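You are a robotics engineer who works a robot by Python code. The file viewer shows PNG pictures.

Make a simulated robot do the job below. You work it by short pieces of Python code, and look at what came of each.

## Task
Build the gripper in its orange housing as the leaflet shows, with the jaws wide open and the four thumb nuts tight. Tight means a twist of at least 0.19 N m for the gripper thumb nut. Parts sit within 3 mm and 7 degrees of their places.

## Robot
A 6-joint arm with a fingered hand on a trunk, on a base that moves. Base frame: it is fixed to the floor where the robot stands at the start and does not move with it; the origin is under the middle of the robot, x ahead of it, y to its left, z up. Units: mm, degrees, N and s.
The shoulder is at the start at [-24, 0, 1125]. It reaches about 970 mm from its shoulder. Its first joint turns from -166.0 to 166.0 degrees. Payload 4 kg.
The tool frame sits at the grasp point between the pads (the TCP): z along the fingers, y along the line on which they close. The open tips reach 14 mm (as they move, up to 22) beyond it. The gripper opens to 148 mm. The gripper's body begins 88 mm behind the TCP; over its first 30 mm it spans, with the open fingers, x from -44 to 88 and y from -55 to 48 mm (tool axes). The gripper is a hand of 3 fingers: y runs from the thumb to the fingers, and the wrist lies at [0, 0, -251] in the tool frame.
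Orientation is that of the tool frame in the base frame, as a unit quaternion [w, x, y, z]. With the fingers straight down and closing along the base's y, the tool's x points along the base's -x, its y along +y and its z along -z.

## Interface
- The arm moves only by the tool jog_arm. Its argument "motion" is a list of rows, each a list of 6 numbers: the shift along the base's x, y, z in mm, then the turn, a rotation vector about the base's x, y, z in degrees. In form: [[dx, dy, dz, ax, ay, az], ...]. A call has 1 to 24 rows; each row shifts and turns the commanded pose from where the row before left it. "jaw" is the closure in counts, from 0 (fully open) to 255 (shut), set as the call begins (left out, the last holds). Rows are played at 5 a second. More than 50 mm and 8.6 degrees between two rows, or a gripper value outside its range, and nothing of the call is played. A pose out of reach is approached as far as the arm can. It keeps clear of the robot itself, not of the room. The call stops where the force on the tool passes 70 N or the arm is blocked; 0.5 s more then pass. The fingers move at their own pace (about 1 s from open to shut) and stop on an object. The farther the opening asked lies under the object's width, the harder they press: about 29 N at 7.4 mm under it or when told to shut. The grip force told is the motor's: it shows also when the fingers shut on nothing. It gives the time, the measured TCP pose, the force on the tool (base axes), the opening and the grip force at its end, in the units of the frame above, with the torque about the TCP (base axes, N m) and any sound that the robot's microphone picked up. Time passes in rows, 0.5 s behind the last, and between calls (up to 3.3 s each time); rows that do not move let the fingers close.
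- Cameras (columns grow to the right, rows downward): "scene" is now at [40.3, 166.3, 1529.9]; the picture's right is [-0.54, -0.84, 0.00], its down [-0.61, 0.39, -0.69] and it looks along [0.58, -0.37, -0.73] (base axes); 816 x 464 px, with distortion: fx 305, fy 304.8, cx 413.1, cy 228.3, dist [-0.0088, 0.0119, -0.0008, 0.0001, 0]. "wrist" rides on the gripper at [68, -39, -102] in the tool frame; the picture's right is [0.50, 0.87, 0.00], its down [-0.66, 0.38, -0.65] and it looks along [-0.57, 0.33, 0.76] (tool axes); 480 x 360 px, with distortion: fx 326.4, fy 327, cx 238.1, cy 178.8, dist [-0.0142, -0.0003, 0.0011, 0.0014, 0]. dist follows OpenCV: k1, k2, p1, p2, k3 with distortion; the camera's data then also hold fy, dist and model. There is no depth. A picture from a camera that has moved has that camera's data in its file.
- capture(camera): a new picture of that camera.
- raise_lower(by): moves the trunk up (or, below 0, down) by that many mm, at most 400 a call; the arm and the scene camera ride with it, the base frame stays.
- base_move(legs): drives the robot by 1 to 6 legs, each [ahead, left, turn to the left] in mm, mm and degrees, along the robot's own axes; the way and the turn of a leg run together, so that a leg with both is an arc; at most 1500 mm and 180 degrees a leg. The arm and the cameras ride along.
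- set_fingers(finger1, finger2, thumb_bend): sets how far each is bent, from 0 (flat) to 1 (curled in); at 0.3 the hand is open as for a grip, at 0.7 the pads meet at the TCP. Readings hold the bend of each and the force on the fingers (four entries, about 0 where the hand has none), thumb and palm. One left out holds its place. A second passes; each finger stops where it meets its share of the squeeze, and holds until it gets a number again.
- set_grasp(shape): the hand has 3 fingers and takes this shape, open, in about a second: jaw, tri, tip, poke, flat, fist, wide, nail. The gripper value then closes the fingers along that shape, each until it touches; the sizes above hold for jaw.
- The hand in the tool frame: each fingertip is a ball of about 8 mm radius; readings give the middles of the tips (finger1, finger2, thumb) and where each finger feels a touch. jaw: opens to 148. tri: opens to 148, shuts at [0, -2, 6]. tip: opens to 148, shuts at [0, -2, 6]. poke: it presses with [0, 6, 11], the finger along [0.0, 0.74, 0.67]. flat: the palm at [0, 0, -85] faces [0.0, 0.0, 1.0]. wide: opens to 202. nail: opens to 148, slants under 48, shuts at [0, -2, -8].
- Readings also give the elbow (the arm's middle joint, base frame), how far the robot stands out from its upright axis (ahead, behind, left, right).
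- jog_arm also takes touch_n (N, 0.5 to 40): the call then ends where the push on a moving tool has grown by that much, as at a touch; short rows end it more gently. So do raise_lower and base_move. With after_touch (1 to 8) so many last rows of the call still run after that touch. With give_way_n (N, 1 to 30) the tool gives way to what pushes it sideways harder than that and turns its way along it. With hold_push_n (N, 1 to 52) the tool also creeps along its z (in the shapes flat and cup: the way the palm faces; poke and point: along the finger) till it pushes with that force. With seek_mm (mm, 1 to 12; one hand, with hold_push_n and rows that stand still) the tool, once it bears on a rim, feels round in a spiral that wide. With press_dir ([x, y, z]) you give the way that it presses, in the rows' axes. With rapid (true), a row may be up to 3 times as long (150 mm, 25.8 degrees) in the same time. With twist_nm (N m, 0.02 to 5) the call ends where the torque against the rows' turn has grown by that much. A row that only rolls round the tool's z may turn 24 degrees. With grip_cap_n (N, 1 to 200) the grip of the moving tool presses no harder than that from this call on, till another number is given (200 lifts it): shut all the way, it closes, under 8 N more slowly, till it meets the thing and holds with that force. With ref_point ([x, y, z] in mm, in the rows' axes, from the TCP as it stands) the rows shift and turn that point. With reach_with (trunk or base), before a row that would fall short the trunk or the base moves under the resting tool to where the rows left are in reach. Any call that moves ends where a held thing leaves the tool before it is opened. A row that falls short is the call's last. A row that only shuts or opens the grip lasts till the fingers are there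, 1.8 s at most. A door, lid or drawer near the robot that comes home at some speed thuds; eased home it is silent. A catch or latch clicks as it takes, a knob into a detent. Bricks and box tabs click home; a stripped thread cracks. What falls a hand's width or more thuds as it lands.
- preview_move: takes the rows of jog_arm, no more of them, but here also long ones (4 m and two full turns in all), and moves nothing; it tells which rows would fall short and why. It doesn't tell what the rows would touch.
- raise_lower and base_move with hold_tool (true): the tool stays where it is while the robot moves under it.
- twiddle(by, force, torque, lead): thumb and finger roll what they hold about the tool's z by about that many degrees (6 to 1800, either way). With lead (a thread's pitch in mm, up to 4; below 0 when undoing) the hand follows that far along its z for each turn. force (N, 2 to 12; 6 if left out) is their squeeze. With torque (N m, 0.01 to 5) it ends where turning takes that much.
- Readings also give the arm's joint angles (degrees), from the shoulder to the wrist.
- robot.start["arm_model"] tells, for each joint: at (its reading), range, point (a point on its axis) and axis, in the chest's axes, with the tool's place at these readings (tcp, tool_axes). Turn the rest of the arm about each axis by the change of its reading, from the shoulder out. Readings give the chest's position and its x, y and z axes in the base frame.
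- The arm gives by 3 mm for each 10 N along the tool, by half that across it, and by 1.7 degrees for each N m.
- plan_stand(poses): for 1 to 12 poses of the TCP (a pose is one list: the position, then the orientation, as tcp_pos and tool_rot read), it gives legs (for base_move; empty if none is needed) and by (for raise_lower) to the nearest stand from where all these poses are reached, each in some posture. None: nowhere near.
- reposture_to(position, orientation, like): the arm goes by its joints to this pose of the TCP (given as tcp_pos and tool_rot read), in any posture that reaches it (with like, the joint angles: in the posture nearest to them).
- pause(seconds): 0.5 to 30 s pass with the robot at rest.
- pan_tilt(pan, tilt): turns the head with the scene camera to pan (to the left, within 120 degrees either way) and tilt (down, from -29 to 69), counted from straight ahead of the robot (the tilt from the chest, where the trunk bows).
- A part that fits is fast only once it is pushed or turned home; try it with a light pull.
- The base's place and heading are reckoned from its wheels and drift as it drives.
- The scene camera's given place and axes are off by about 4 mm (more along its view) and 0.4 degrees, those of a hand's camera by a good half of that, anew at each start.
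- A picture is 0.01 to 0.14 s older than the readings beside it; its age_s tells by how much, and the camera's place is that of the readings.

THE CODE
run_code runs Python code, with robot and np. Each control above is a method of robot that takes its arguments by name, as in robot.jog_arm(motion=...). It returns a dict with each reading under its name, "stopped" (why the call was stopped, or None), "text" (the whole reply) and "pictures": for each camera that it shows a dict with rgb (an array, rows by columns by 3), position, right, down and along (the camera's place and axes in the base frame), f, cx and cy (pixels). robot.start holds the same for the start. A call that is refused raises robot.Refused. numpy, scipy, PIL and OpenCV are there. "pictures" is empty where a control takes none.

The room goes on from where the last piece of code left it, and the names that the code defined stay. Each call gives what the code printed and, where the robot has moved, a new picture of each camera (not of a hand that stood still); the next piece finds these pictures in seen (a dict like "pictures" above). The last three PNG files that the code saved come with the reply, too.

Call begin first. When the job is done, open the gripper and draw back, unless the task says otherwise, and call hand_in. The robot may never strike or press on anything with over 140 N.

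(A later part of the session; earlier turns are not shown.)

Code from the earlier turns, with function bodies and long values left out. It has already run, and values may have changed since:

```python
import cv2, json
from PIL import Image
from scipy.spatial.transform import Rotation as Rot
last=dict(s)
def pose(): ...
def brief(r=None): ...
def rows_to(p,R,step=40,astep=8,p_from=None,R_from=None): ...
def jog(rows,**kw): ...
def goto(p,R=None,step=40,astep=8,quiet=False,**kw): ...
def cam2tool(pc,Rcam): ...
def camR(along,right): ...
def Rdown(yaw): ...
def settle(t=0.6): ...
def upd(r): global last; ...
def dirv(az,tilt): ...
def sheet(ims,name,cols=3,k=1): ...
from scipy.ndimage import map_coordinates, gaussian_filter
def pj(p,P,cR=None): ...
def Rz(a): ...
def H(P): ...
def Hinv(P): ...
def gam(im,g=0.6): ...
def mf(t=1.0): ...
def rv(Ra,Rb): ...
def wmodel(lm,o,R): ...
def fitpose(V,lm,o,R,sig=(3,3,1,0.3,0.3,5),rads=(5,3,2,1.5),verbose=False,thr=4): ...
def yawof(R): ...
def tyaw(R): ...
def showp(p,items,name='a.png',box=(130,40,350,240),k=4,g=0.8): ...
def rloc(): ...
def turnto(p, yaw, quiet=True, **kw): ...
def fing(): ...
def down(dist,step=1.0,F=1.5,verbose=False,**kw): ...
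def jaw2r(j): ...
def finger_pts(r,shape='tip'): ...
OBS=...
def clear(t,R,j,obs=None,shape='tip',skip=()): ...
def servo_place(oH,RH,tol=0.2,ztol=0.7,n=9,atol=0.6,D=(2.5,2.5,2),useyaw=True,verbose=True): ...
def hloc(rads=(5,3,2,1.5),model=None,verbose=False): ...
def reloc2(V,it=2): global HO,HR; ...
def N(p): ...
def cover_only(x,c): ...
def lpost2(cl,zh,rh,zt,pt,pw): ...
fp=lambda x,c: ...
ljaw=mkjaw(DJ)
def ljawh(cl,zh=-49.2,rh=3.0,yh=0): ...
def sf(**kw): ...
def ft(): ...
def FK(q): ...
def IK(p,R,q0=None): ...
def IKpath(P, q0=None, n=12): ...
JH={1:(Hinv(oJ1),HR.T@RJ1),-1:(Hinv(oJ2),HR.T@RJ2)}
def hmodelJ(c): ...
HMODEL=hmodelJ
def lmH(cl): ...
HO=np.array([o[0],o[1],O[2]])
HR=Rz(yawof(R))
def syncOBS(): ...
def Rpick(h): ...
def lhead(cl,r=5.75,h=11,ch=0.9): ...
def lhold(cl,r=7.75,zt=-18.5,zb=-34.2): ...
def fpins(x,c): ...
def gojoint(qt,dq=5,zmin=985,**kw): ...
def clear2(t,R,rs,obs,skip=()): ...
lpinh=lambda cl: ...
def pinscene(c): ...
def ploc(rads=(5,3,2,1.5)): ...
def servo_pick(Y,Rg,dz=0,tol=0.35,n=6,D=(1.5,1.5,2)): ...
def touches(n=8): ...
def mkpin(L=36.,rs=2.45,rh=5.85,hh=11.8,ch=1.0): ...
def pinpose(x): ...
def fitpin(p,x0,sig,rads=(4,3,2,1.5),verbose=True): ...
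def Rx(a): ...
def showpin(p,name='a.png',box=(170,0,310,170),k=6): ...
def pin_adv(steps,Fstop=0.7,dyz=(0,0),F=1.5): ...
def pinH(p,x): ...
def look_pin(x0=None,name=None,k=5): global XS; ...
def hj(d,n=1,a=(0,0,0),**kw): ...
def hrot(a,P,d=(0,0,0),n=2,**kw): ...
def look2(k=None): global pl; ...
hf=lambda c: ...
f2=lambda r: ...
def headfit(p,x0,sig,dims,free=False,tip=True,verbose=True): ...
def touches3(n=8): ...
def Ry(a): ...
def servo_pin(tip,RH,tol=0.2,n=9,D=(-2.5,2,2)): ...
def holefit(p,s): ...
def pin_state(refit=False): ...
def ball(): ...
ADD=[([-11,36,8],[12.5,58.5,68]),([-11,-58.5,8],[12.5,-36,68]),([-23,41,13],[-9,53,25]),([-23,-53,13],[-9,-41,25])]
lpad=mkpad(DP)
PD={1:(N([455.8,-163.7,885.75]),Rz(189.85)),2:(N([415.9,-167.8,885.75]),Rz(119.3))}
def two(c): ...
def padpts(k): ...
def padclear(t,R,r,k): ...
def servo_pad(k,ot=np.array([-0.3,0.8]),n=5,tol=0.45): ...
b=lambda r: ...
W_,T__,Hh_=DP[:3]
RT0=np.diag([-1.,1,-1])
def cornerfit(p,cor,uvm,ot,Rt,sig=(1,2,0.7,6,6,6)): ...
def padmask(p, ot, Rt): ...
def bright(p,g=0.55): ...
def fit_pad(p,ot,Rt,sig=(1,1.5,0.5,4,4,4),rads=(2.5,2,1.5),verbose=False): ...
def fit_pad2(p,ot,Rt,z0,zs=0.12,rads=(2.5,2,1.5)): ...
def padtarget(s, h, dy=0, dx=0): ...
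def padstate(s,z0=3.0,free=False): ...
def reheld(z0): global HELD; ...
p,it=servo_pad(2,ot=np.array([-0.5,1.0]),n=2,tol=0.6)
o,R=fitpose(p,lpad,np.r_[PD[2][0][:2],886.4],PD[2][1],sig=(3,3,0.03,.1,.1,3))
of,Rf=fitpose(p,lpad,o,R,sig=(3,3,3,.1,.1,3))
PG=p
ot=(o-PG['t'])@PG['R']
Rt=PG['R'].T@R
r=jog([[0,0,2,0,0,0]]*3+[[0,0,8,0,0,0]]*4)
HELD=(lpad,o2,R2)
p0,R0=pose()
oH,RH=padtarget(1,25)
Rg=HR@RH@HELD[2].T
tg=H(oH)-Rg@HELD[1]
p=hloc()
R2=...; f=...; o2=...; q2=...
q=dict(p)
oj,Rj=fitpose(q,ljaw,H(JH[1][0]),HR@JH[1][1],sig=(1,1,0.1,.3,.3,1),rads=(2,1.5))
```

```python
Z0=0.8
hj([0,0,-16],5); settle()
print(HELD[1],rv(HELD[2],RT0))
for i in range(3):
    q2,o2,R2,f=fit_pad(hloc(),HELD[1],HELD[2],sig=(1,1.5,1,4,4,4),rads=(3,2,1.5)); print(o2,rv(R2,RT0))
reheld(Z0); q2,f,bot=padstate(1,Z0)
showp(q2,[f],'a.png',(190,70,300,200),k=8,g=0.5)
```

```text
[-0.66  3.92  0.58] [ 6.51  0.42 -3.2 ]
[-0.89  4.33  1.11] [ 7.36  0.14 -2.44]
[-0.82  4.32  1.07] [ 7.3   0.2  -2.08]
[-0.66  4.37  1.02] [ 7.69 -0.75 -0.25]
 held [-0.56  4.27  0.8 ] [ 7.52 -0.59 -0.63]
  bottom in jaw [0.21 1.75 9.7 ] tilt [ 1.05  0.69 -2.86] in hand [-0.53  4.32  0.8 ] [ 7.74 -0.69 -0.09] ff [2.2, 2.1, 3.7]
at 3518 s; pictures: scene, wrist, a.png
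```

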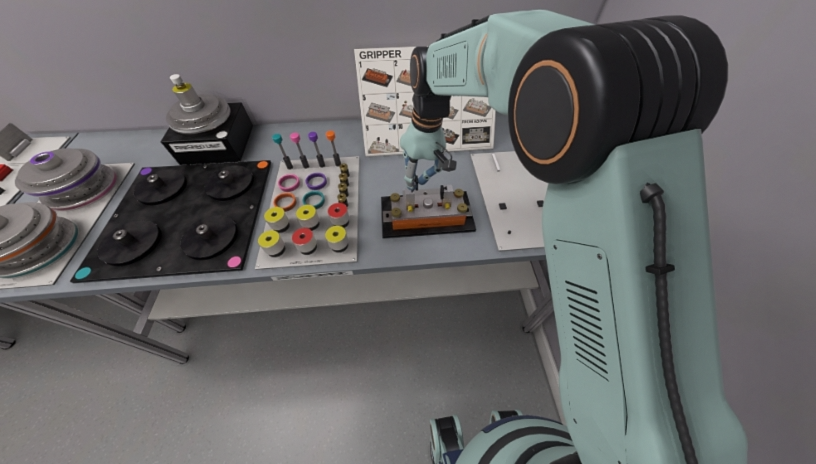

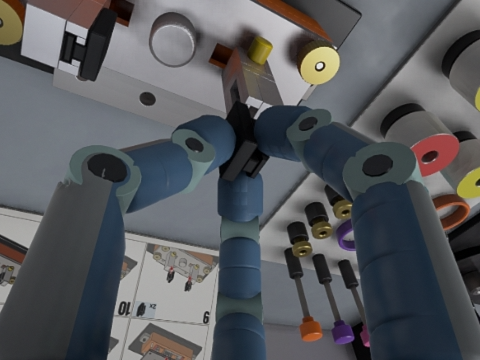

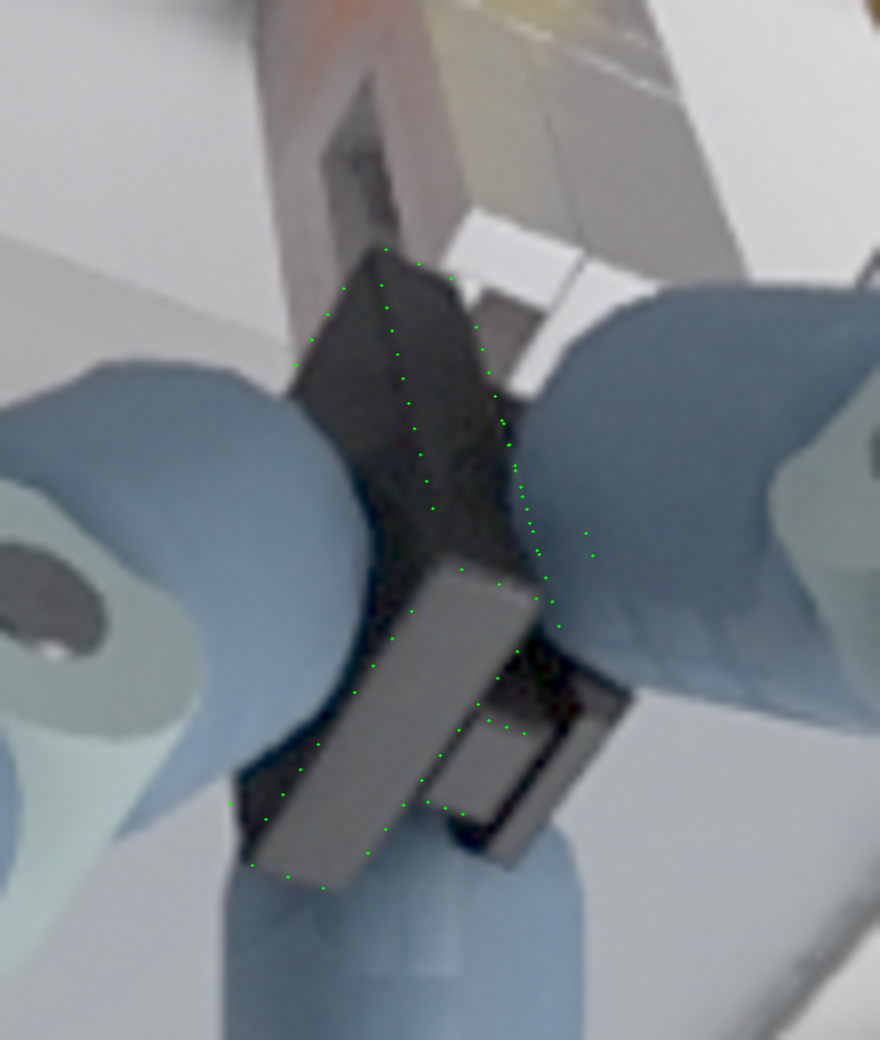

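```python
def padmask(p,ot,Rt):
    s=gaussian_filter(p['rgb'].astype(float),(1,1,0)); m=(((s[...,2]-s[...,0])/(s[...,2]+s[...,0]+4))>0.17).astype(np.uint8)
    m=cv2.morphologyEx(m,cv2.MORPH_OPEN,np.ones((3,3),np.uint8)); m[167:,215:270]=0
    return cv2.dilate(m,np.ones((5,5),np.uint8))>0
o2=np.array([-0.66,3.92,0.58]); R2=Rot.from_rotvec(np.radians([6.5,0.4,-3.2])).as_matrix()@RT0
for i in range(4):
    q2,o3,R3,f=fit_pad(hloc(),o2,R2,sig=(1,1.5,1,4,4,4),rads=(2.5,2,1.5)); print(o3,rv(R3,RT0))
showp(q2,[f],'a.png',(190,70,300,200),k=8,g=0.5)
```

```text
[-0.53  4.14  0.7 ] [ 7.08 -0.18 -2.39]
[-0.55  4.19  0.75] [ 7.23 -0.26 -1.28]
[-0.5   4.17  0.74] [ 7.19 -0.38 -1.52]
[-0.4   4.23  0.69] [ 7.54 -0.88 -0.03]
at 3518 s; pictures: a.png
```

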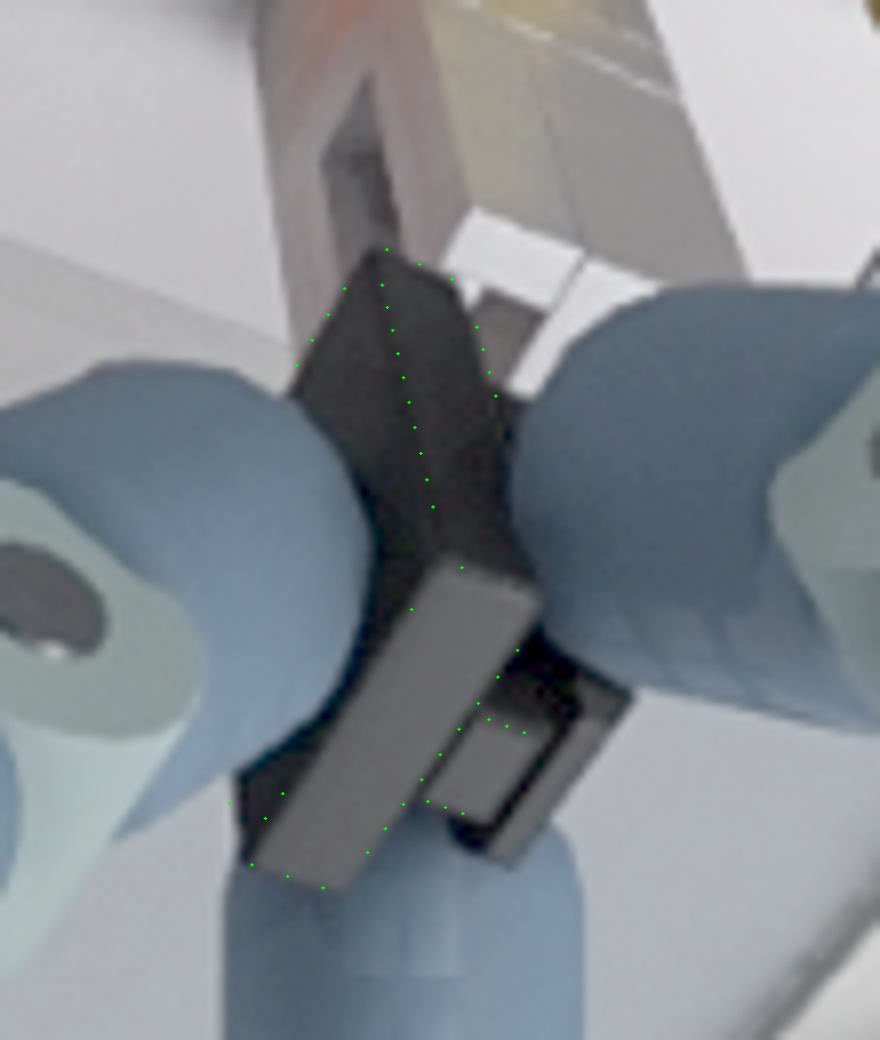

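```python
cor6=np.array([[-W_/2,-T__,-Hh_],[-W_/2,0,-Hh_],[-W_/2,-T__,0],[-W_/2,0,0],[W_/2,-T__,0],[W_/2,0,0]])
uvm=np.array([[375,245],[455,280],[441,562],[545,598],[243,860],[338,894]])/8+[190,70]-0.4375
p=q2
oc,Rc_=cornerfit(p,cor6,uvm,o2,R2,sig=(2,2,2,8,8,8)); print(oc,rv(Rc_,RT0))
for i in range(4):
    q2,o3,R3,f=fit_pad(hloc(),oc,Rc_,sig=(1,1.5,1,4,4,4),rads=(1.2,1.2)); print(o3,rv(R3,RT0))
showp(q2,[f],'a.png',(190,70,300,200),k=8,g=0.5)
```

```text
[-0.03  0.49  0.67  1.13 -1.27  1.91] [-0.93 -0.21  0.79  0.39 -0.15 -0.16  0.3   0.35 -0.43 -0.01  0.43 -0.36]
[-0.69  4.41  1.25] [ 7.65 -0.73 -1.21]
[-0.74  4.31  1.04] [ 7.39 -0.24 -0.81]
[-0.57  4.24  0.85] [ 7.49 -0.62 -0.03]
[-0.53  4.21  0.81] [ 7.46 -0.78  0.3 ]
[-0.54  4.24  0.84] [ 7.53 -0.81  0.34]
at 3518 s; pictures: a.png
```

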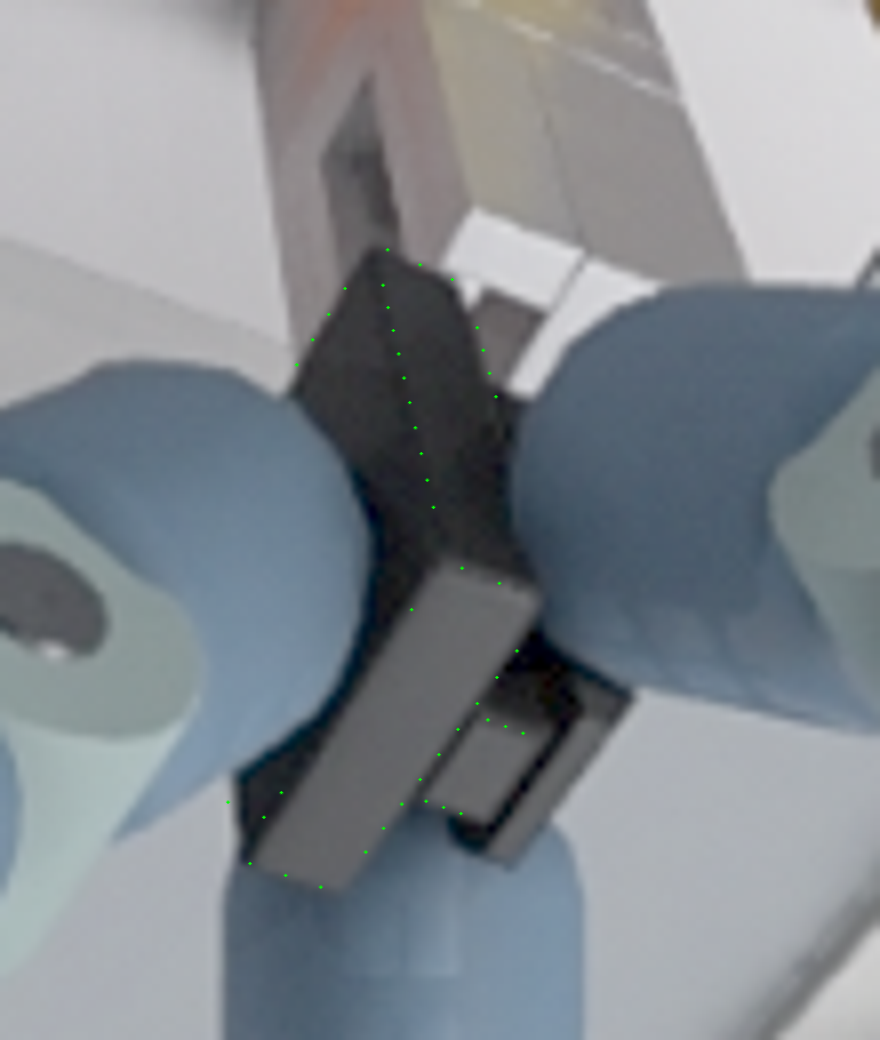

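```python
HELD=(lpad,np.array([-0.68,4.28,1.0]),Rot.from_rotvec(np.radians([7.3,-0.2,-2.0])).as_matrix()@RT0); Z0=1.0
JH[1]=(np.array([0.62,46.8,68.03]),Rz(-0.4)@JH[1][1])
oH,RH=padtarget(1,2.8,dy=0.25)
p=servo_place(oH+[0,0,2],RH,tol=0.6,D=(1.5,1.5,2),n=3)
p=servo_place(oH,RH,tol=0.2,D=(1.5,1.5,2)); q2,f,bot=padstate(1,Z0)
F0=mf()
if np.hypot(bot[0],bot[1]-0.25)<0.55:
    r=jog([[0,0,-1,0,0,0]]*8,touch_n=2.0); Fm=mf()-F0; print('F',Fm,r['stopped']); fing(); q2,f,bot=padstate(1,Z0)
showp(q2,[f],'a.png',(190,60,310,190),k=8,g=0.6)
```

```text
place err [-0.31 -0.24 -0.19] ang [0.08 0.38 0.53] [1.03, 0.39]
 place err [ 0.01  0.24 -0.09] ang [ 0.09  0.39 -0.28] [0.4, 0.26, 0.83, 0.47, 0.24]
  bottom in jaw [-0.43  0.66  2.91] tilt [ 0.6   0.95 -2.26] in hand [-0.64  4.42  1.  ] [ 7.8  -0.93  0.5 ] ff [2.2, 2.0, 3.6]
at 3526 s; pictures: scene, wrist, a.png
```

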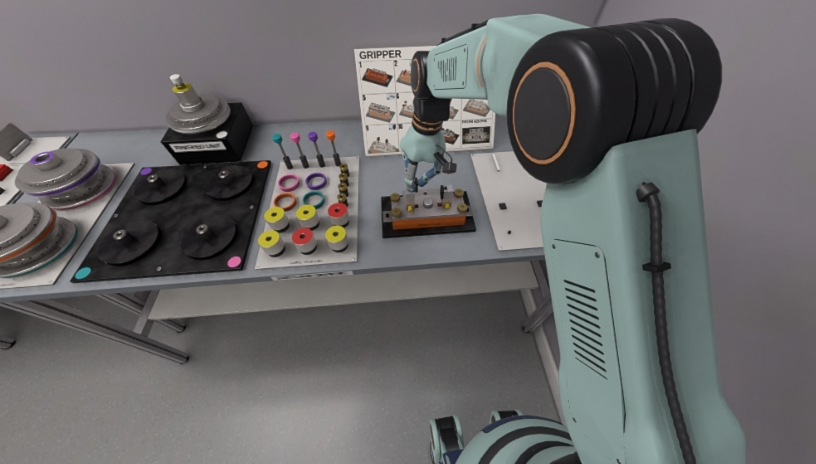

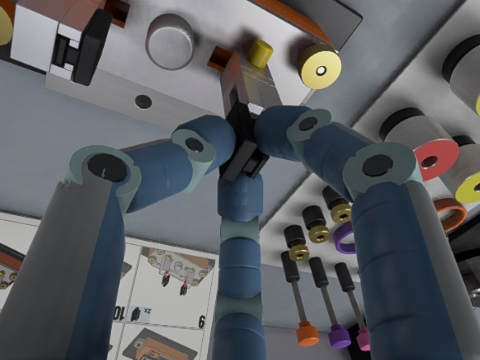

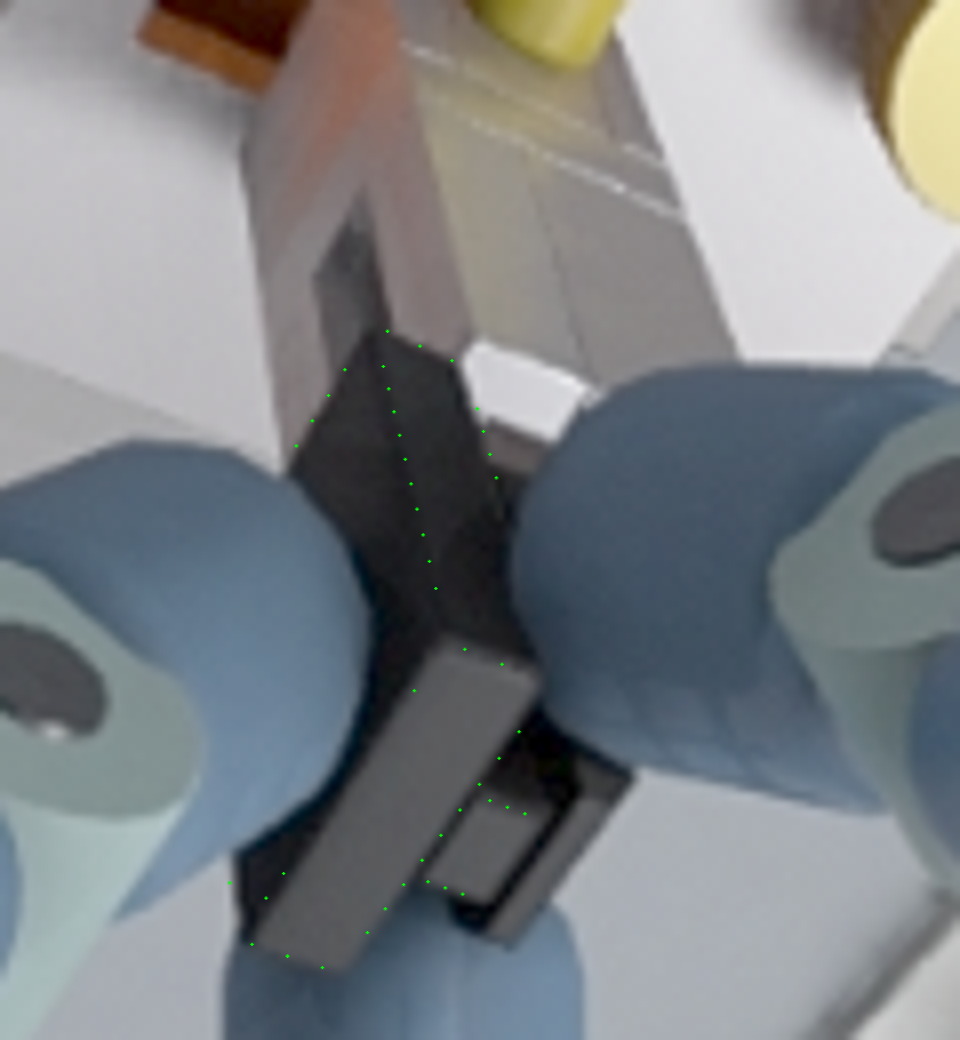

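```python
oH,RH=padtarget(1,2.8,dy=0.1,dx=0.25)
for i in range(3):
    p=servo_place(oH,RH,tol=0.18,D=(1.5,1.5,2)); q2,f,bot=padstate(1,Z0)
    if np.hypot(bot[0]+0.1,bot[1]-0.3)<0.35: break
F0=mf()
if np.hypot(bot[0]+0.1,bot[1]-0.3)<0.5:
    r=jog([[0,0,-1,0,0,0]]*8,touch_n=2.0); Fm=mf()-F0; print('F',Fm,r['stopped']); fing(); q2,f,bot=padstate(1,Z0)
showp(q2,[f],'a.png',(190,60,310,190),k=8,g=0.6)
```

```text
place err [ 0.15 -0.01 -0.44] ang [ 0.14  0.38 -0.26] [0.46, 0.54, 0.15]
  bottom in jaw [0.08 0.18 3.25] tilt [ 0.36  0.7  -1.66] in hand [-0.67  4.36  1.  ] [ 7.51 -0.63 -0.11] ff [2.2, 2.0, 3.5]
F [-0.4   0.11  0.05] None
   op 5.7 gf 4.2 ff [2.1, 1.8, 0.1, 0.1, 3.2, 0.0] tips [[12.9, 7.3, 8.6], [-12.7, 7.9, 7.7], [0.3, -9.3, 6.1]] touch [[9.9, 2.1, 6.7], [-10.1, 5.1, 6.3], [0.2, -3.7, 7.0]]
  bottom in jaw [ 0.02  0.35 -5.35] tilt [-0.61  0.52 -0.54] in hand [-0.84  3.95  1.  ] [ 6.69 -0.34 -1.13] ff [2.1, 1.8, 3.2]
at 3533 s; pictures: scene, wrist, a.png
```

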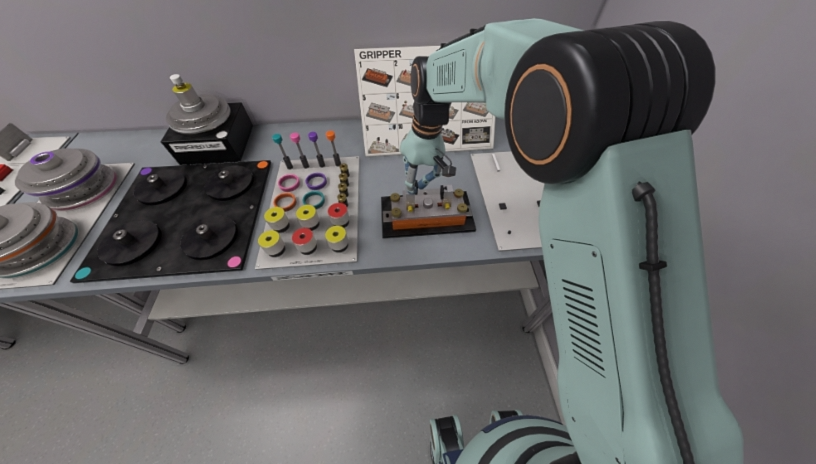

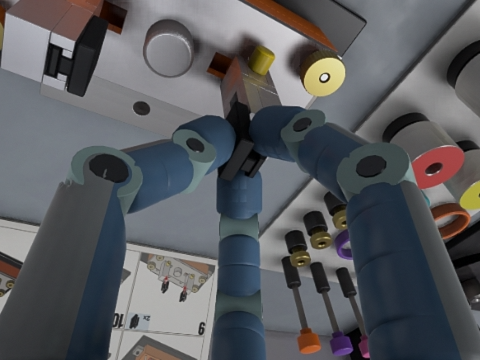

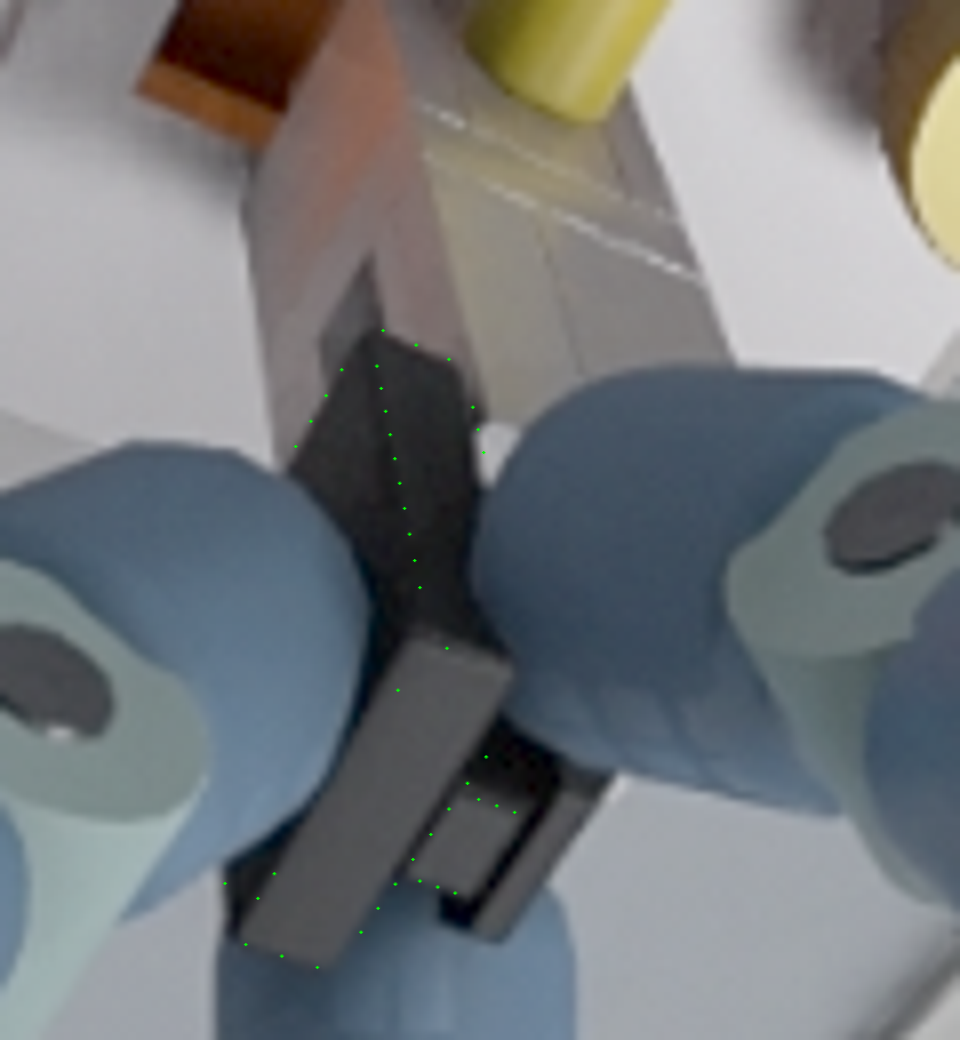

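```python
r=jog([[0,0,-1,0,0,0]]*8,touch_n=2.0); Fm=mf()-F0; print('F',Fm,r['stopped']); fing(); p=hloc(); print(Hinv(p['t']))
Image.fromarray(gam(p['rgb'][50:200,180:310],0.6)).resize((910,1050),Image.BICUBIC).save('a.png')
```

```text
F [-0.22  0.09  0.19] None
   op 5.7 gf 3.2 ff [2.1, 2.0, 0.1, 0.1, 3.2, 0.0] tips [[12.9, 7.3, 8.6], [-12.7, 7.9, 7.7], [0.3, -9.3, 6.1]] touch [[10.3, 2.6, 7.1], [-10.3, 5.6, 7.3], [-0.1, -3.7, 6.9]]
[-0.47 31.13 84.74]
at 3536 s; pictures: scene, wrist, a.png
```

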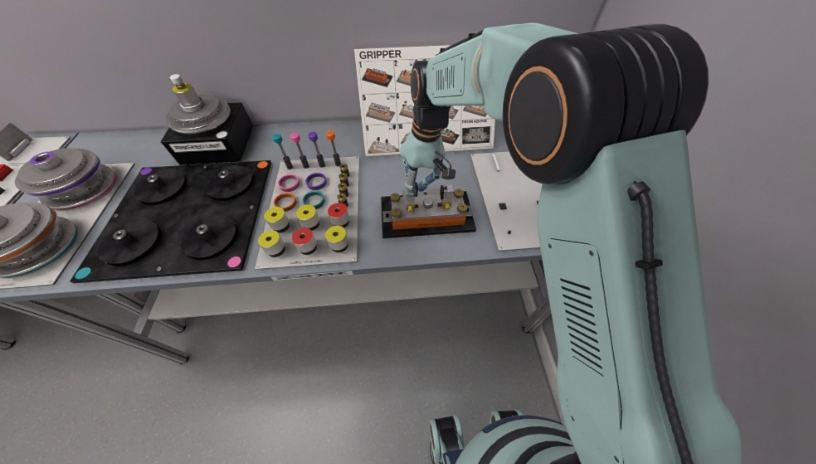

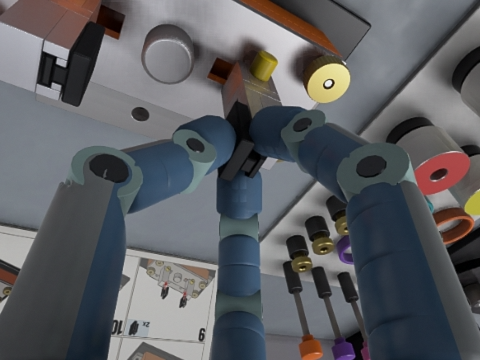

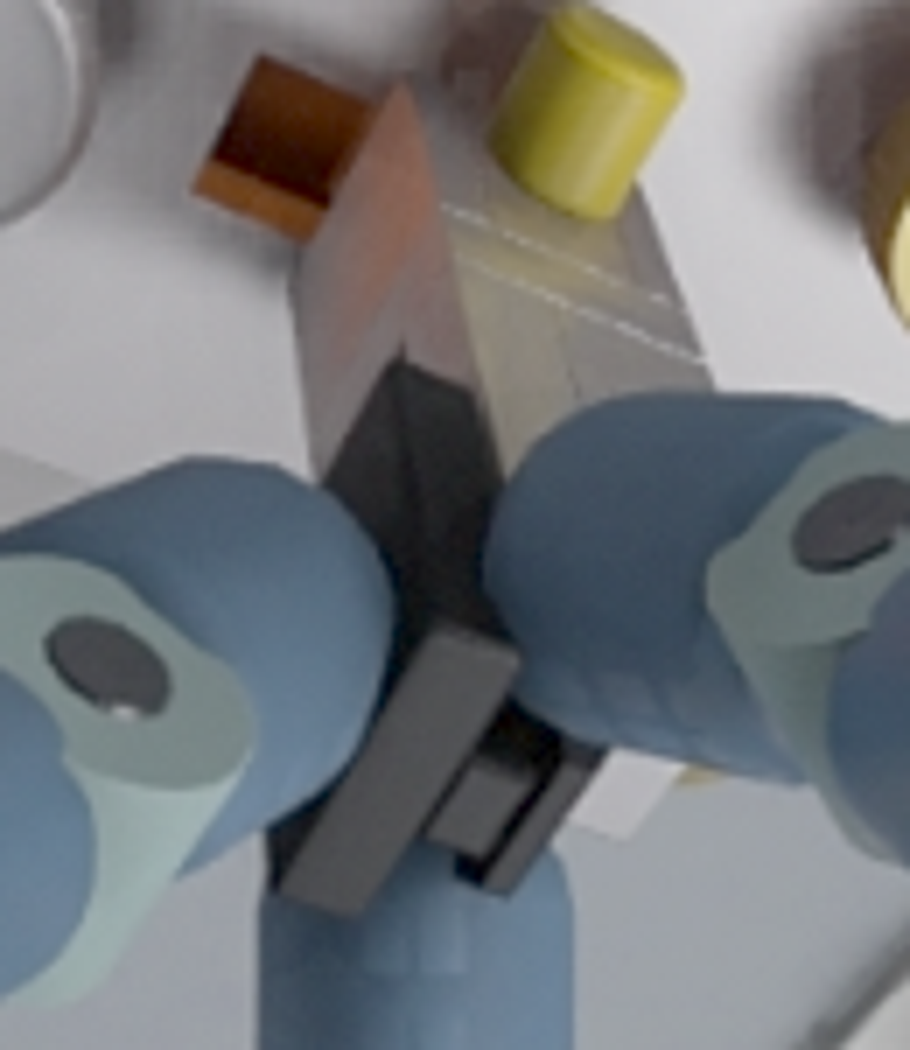

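```python
r=jog([[0,0,-1.5,0,0,0]],touch_n=1.5); print(mf()-F0)
sf(finger1=b(21),finger2=b(21),thumb_bend=b(15)); fing(); HELD=None
jog([[0,0,5,0,0,0]]*9); settle()
pa=hloc()
jog([[0,0,10,0,0,0]]*2,jaw=0)
Image.fromarray(gam(pa['rgb'][0:170,0:340],0.6)).resize((1360,680),Image.BICUBIC).save('a.png')
```

```text
[-0.18 -0.06  0.18]
   op 16.5 gf 0.2 ff [0.0, 0.1, 0.0, 0.1, 0.0, 0.0] tips [[18.4, 9.8, 7.6], [-17.7, 10.5, 7.3], [0.7, -14.7, 5.9]] touch [[10.2, 4.3, 7.9], [-9.3, 5.0, 6.7], [-0.3, -3.6, 7.3]]
at 3543 s; pictures: scene, wrist, a.png
```

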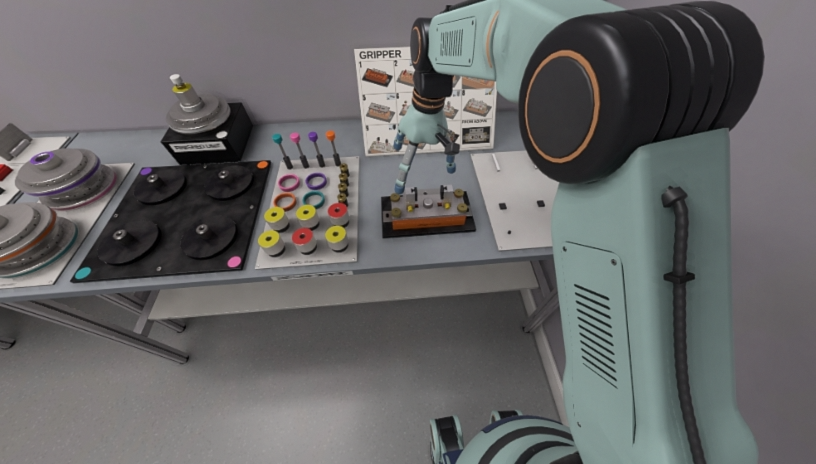

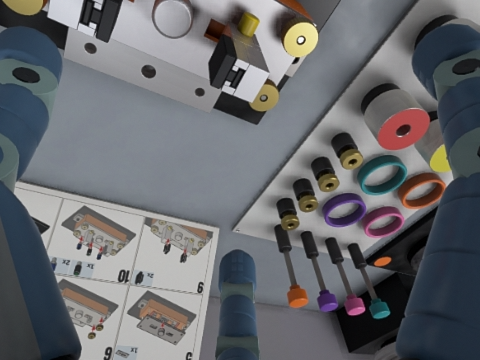

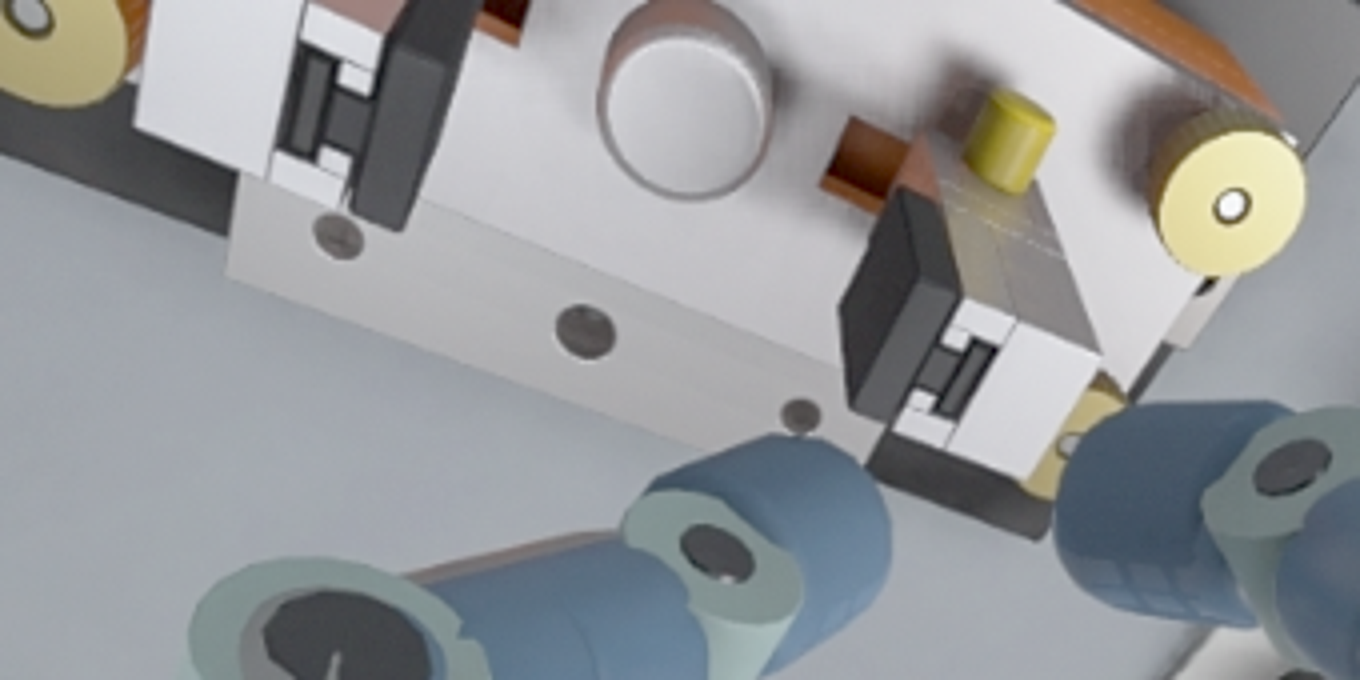

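```python
print(ADD)
goto([504,110,1090],Rdown(-20),step=25,quiet=True)
goto([400,60,1090],Rdown(-60),step=30)
r=upd(robot.base_move(legs=[[155,-55,0]])); print(r['text'][:700])
```

```text
[([-11, 36, 8], [12.5, 58.5, 68]), ([-11, -58.5, 8], [12.5, -36, 68]), ([-23, 41, 13], [-9, 53, 25]), ([-23, -53, 13], [-9, -41, 25])]
t 3545.5 p [ 400.1   60.8 1090. ] z [-0.004, -0.002, -1.0] y [0.866, 0.5, -0.004] F [-0.7, 0.2, 0.4] T [-0.03, 0.03, 0.0] op 146.9 gf 0.1 stop None
time: 3547.2
tcp_pos: [552.8, 4.3, 1089.7]
tool_rot: [-0.001, 0.499, 0.866, -0.004]
contact_force: [0.4, -0.2, 0.0]
ft_torque: [-0.01, -0.01, 0.01]
opening: 146.9
grip_force: 0.0
shape: tip
bend: [0.3, 0.3, 0.31]
finger forces: [0.0, 0.0, 0.1, 0.1, 0.1, 0.0]
fingertips: [[71.3, 40.4, 5.4], [-70.6, 41.4, 6.1], [-0.4, -81.9, 5.2]]
joint angles: [-10.6, 11.9, 0.0, 98.2, -1.8, 62.8, -19.0]
elbow: [235.8, -55.7, 1469.7]
trunk travel left (down, up): [-276.0, 41.0]
robot x, y, heading: [100.5, -72.0, -0.3]
stands out: [535.0, 277.0, 340.0, 260.0]
chest position: [47.6, -74.4, 1129.7]
chest axes: [[0.9912, -0.0054, -0.132], [0.0055, 1.0, 0.0001], [0.132, -0.0008, 0.9912]]
head pan, tilt: [-5.0, 54.
at 3547 s; pictures: scene, wrist
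```

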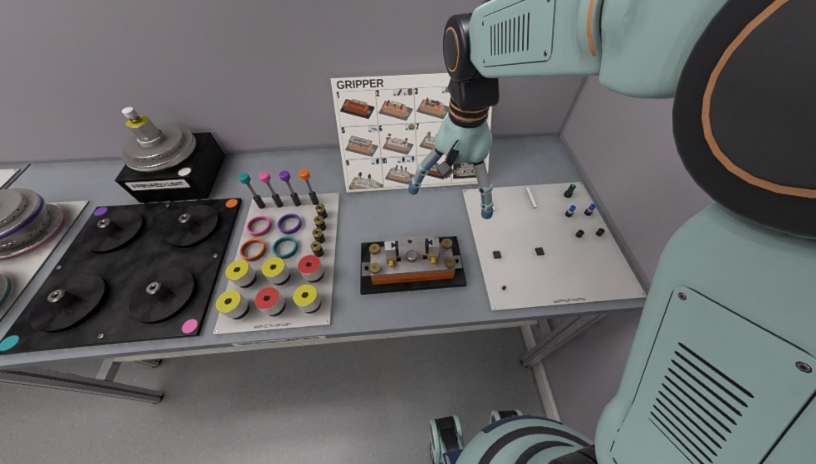

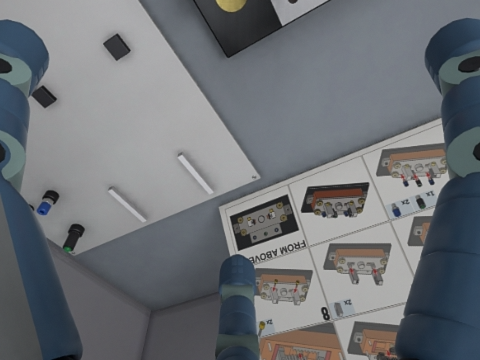

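```python
ADD=[([-11, 29.4, 38], [12.5, 58.5, 68]), ([-11, -58.5, 38], [12.5, -29.8, 68]), ([-23, 41, 13], [-9, 53, 25]), ([-23, -53, 13], [-9, -41, 25]),([-11, 36, 8], [12.5, 58.5, 68]), ([-11, -58.5, 8], [12.5, -36, 68])]
ADD0=[([-11, 36, 8], [12.5, 58.5, 68]), ([-11, -58.5, 8], [12.5, -36, 68]), ([-23, 41, 13], [-9, 53, 25]), ([-23, -53, 13], [-9, -41, 25])]
ADD=ADD0+[([-10.2,29.3,39],[11.4,35.4,68]),([-10.3,-36.1,39],[11.2,-30,68])]
V=[]
for az,t in [(-20,35),(-70,35),(-120,35),(-170,32)]:
    a,r_=dirv(az,t); pt,R=cam2tool(H([20,0,10])-a*290,camR(a,r_)); print(pt,tyaw(R))
    assert pt[2]>1020
    goto(pt,R,quiet=True); settle(); V.append(rloc())
o,R=fitpose(V,lmH,HO,HR,sig=(5,5,.05,.02,.02,2),rads=(8,5,3,2),verbose=True); print(o-HO,yawof(R),yawof(HR))
HO,HR=o,R
reloc2(V); syncOBS(); print(HO,OBS)
sheet([showp(p,[HMODEL],None,(60,40,420,320),k=2) for p in V],'a.png',cols=2)
```

```text
[ 431.27  129.14 1039.78] -49.882456272052615
[ 489.08  188.76 1039.78] -99.88245627205261
[ 571.91  182.79 1039.78] -149.88245627205262
[ 613.91  114.33 1044.74] 160.28889126006263
  med|res| [0.28, 0.67, 0.27, 0.32] n [609, 651, 594, 660]
[-1.61  0.04 -0.54] -0.4556308958290723 -0.31800210809135726
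[[ 0.21 -0.1   0.26 -0.11 -0.1   0.  ]
 [-0.72  0.15 -0.23 -0.05 -0.1  -0.08]
 [-0.46 -0.45 -0.74 -0.17 -0.03 -0.04]
 [ 0.23  0.08 -0.33  0.09 -0.1   0.04]]
[[ 0.4  -0.02  0.26 -0.11 -0.1   0.02]
 [-0.54  0.23 -0.23 -0.05 -0.1  -0.06]
 [-0.27 -0.37 -0.74 -0.17 -0.03 -0.02]
 [ 0.41  0.16 -0.33  0.09 -0.1   0.06]]
[ 0.14 -1.39 -0.54] -0.47599072163505485
[502.3   97.03 902.4 ] {'yel2': ('c', 556.9548366667028, -403.1315164034067, 5.9, 891.7), 'blue1': ('c', 627.3898994601903, -348.9645057920497, 9, 891), 'blue2': ('c', 627.051643594993, -403.86344983955627, 9, 891), 'green': ('c', 697.2314433194065, -374.8953383529361, 10, 898), 'pad1': ('c', 454.3092951770666, -164.8169380671241, 11.5, 886), 'pad2': ('c', 414.44158926590137, -168.65564174000048, 11.5, 886), 'peg': ('c', 430.23299085139814, -114.14527382407074, 4.5, 867), 'jaw2': ('c', 698.420734565295, -314.6940476606711, 15.5, 915)}
at 3557 s; pictures: scene, wrist, a.png
```

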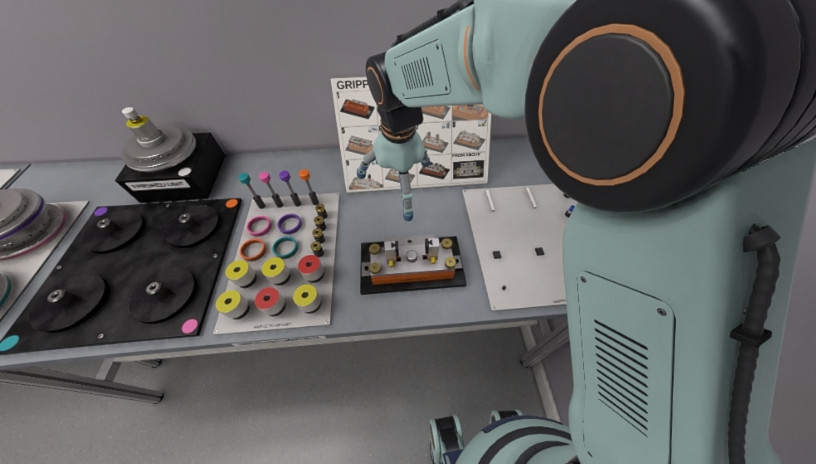

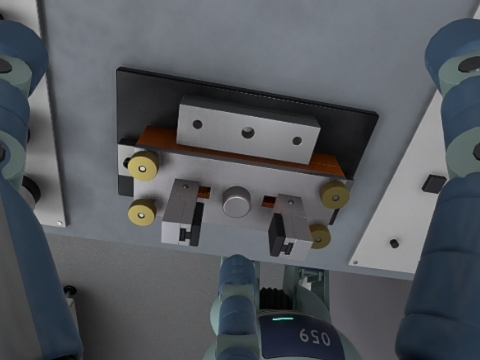

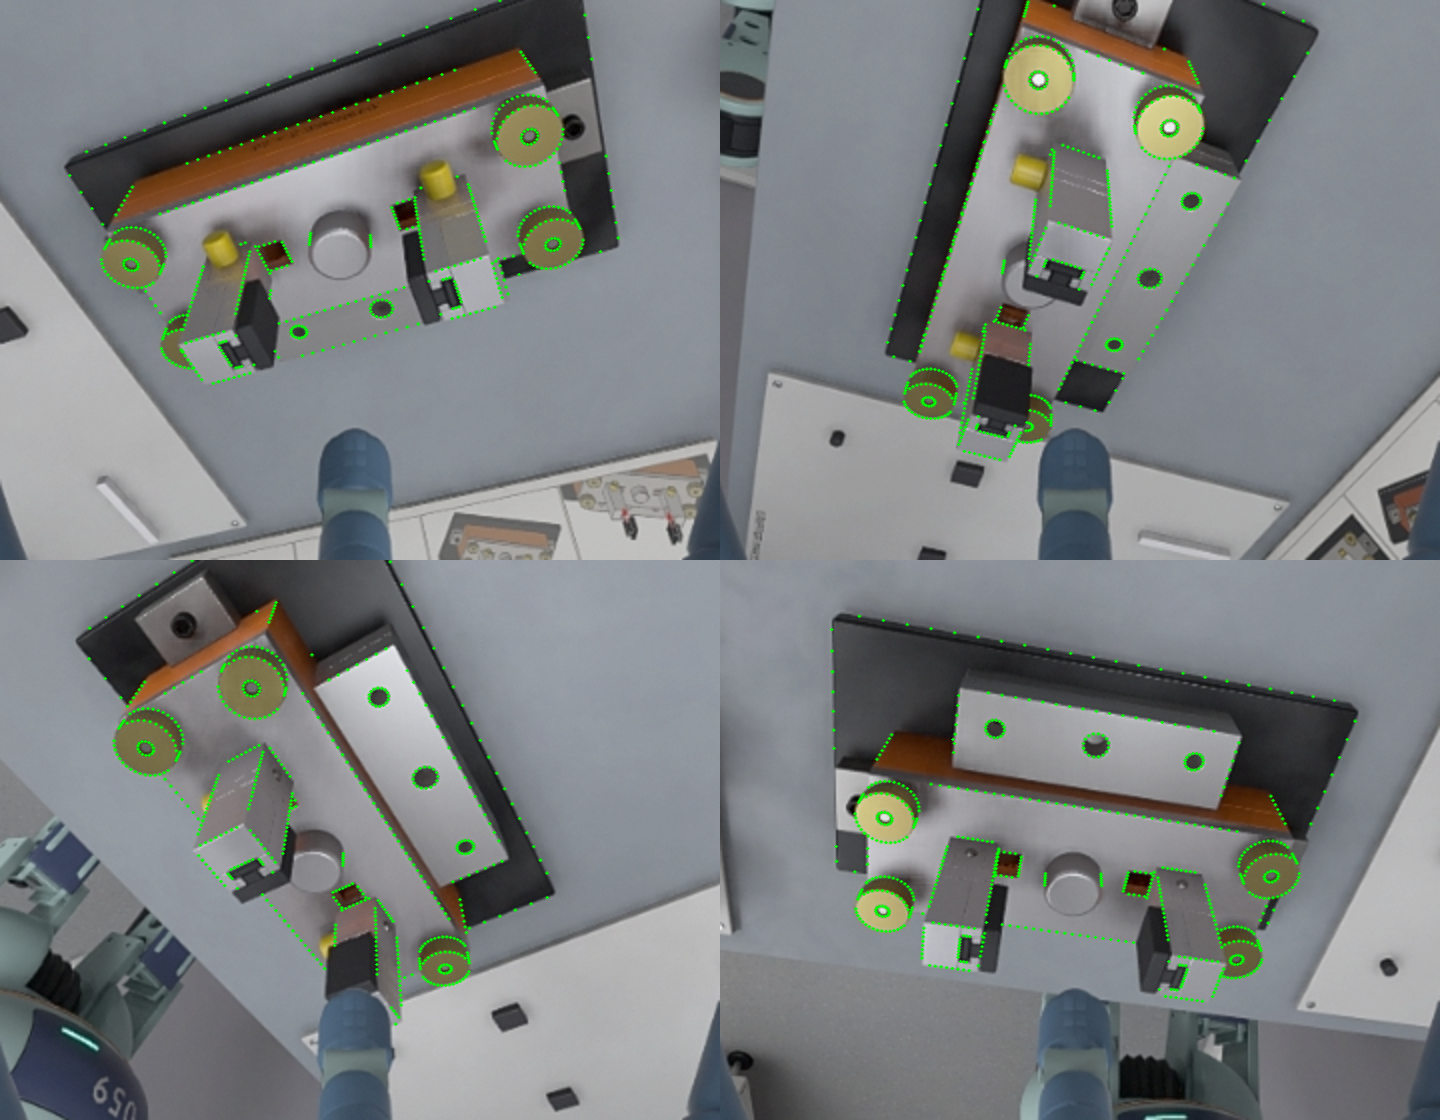

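```python
for k in ('yel2','jaw2','pad1','pad2'): OBS.pop(k,None)
OBS['hold1']=('c',*N([560,-346.5,0])[:2],8,873.5); OBS['hold2']=('c',*N([560,-401.4,0])[:2],8,873.5)
def handspan(t,R,j):
    F=finger_pts(jaw2r(j)); P=F[:,:3]@R.T+t; c=t+R@np.array([68,-39,-102.]); w=t+R@np.array([0,0,-251.])
    return round((P[:,1]-F[:,3]).min()),round(c[1]-30),round(w[1]-60)
goto([600,0,1070],Rdown(-150),jaw=110,quiet=True)
goto([620,-250,1050],Rdown(-120),quiet=True)
FV=[]
for P,az,t,d in [((655,-372,880),-90,38,215),((655,-372,880),-45,40,215),((655,-372,880),-135,40,215)]:
    a,r_=dirv(az,t); pt,R=cam2tool(np.array(P)-a*d,camR(a,r_)); print(pt,round(tyaw(R)),handspan(pt,R,110),clear(pt,R,110), robot.preview_move(motion=rows_to(pt,R,40,8))['text'][:60])
```

```text
[ 653.49 -313.43  942.42] -120 (-398, -270, -386) (39.5, 'blue1') every row is in reach
fingertips at the last pose, as now be
[ 611.   -330.14  940.34] -75 (-393, -305, -392) (37.4, 'blue1') every row is in reach
fingertips at the last pose, as now be
[ 696.86 -328.    940.34] -165 (-391, -304, -391) (36.9, 'green') every row is in reach
fingertips at the last pose, as now be
at 3560 s; pictures: scene, wrist
```

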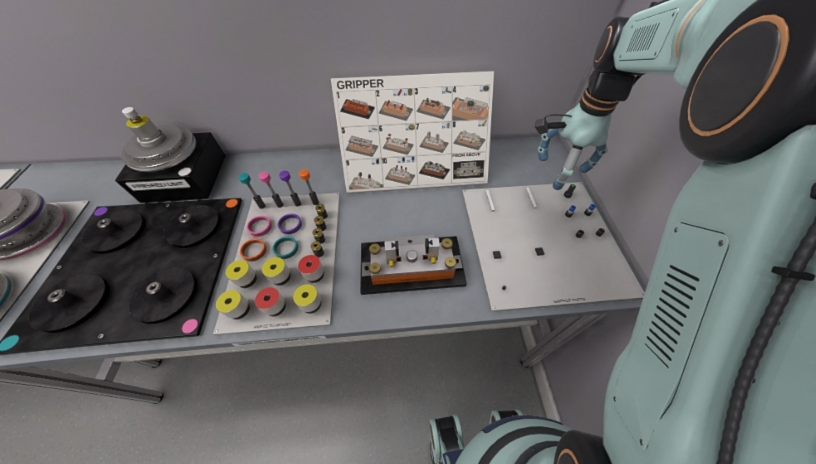

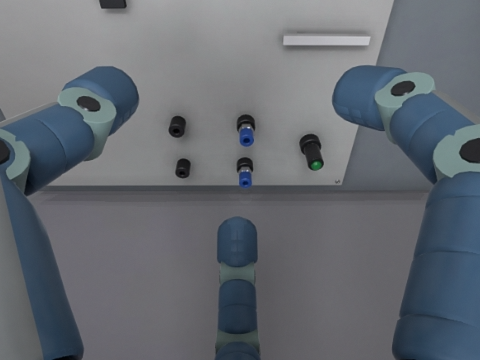

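```python
FV=[]
for P,az,t,d in [((655,-372,880),-90,38,215),((655,-372,880),-45,40,215),((655,-372,880),-135,40,215),((655,-372,880),-90,55,215)]:
    a,r_=dirv(az,t); pt,R=cam2tool(np.array(P)-a*d,camR(a,r_)); cl=clear(pt,R,110); print(pt,cl,handspan(pt,R,110))
    if cl[0]<15: continue
    goto(pt,R,quiet=True,step=25); settle(); FV.append(rloc())
ims=[]
for k in ('blue1','blue2','green'):
    for p in FV:
        u,v=pj(p,np.array([[OBS[k][1],OBS[k][2],877]]))[0].round().astype(int)
        ims.append(np.array(Image.fromarray(gam(p['rgb'][v-35:v+35,u-30:u+30],0.65)).resize((360,420),Image.BICUBIC)))
sheet(ims,'a.png',cols=len(FV))
```

```text
[ 653.49 -313.43  942.42] (39.5, 'blue1') (-398, -270, -386)
[ 611.   -330.14  940.34] (37.4, 'blue1') (-393, -305, -392)
[ 696.86 -328.    940.34] (36.9, 'green') (-391, -304, -391)
[ 653.49 -297.74  922.57] (33.5, 'blue1') (-370, -227, -296)
at 3571 s; pictures: scene, wrist, a.png
```

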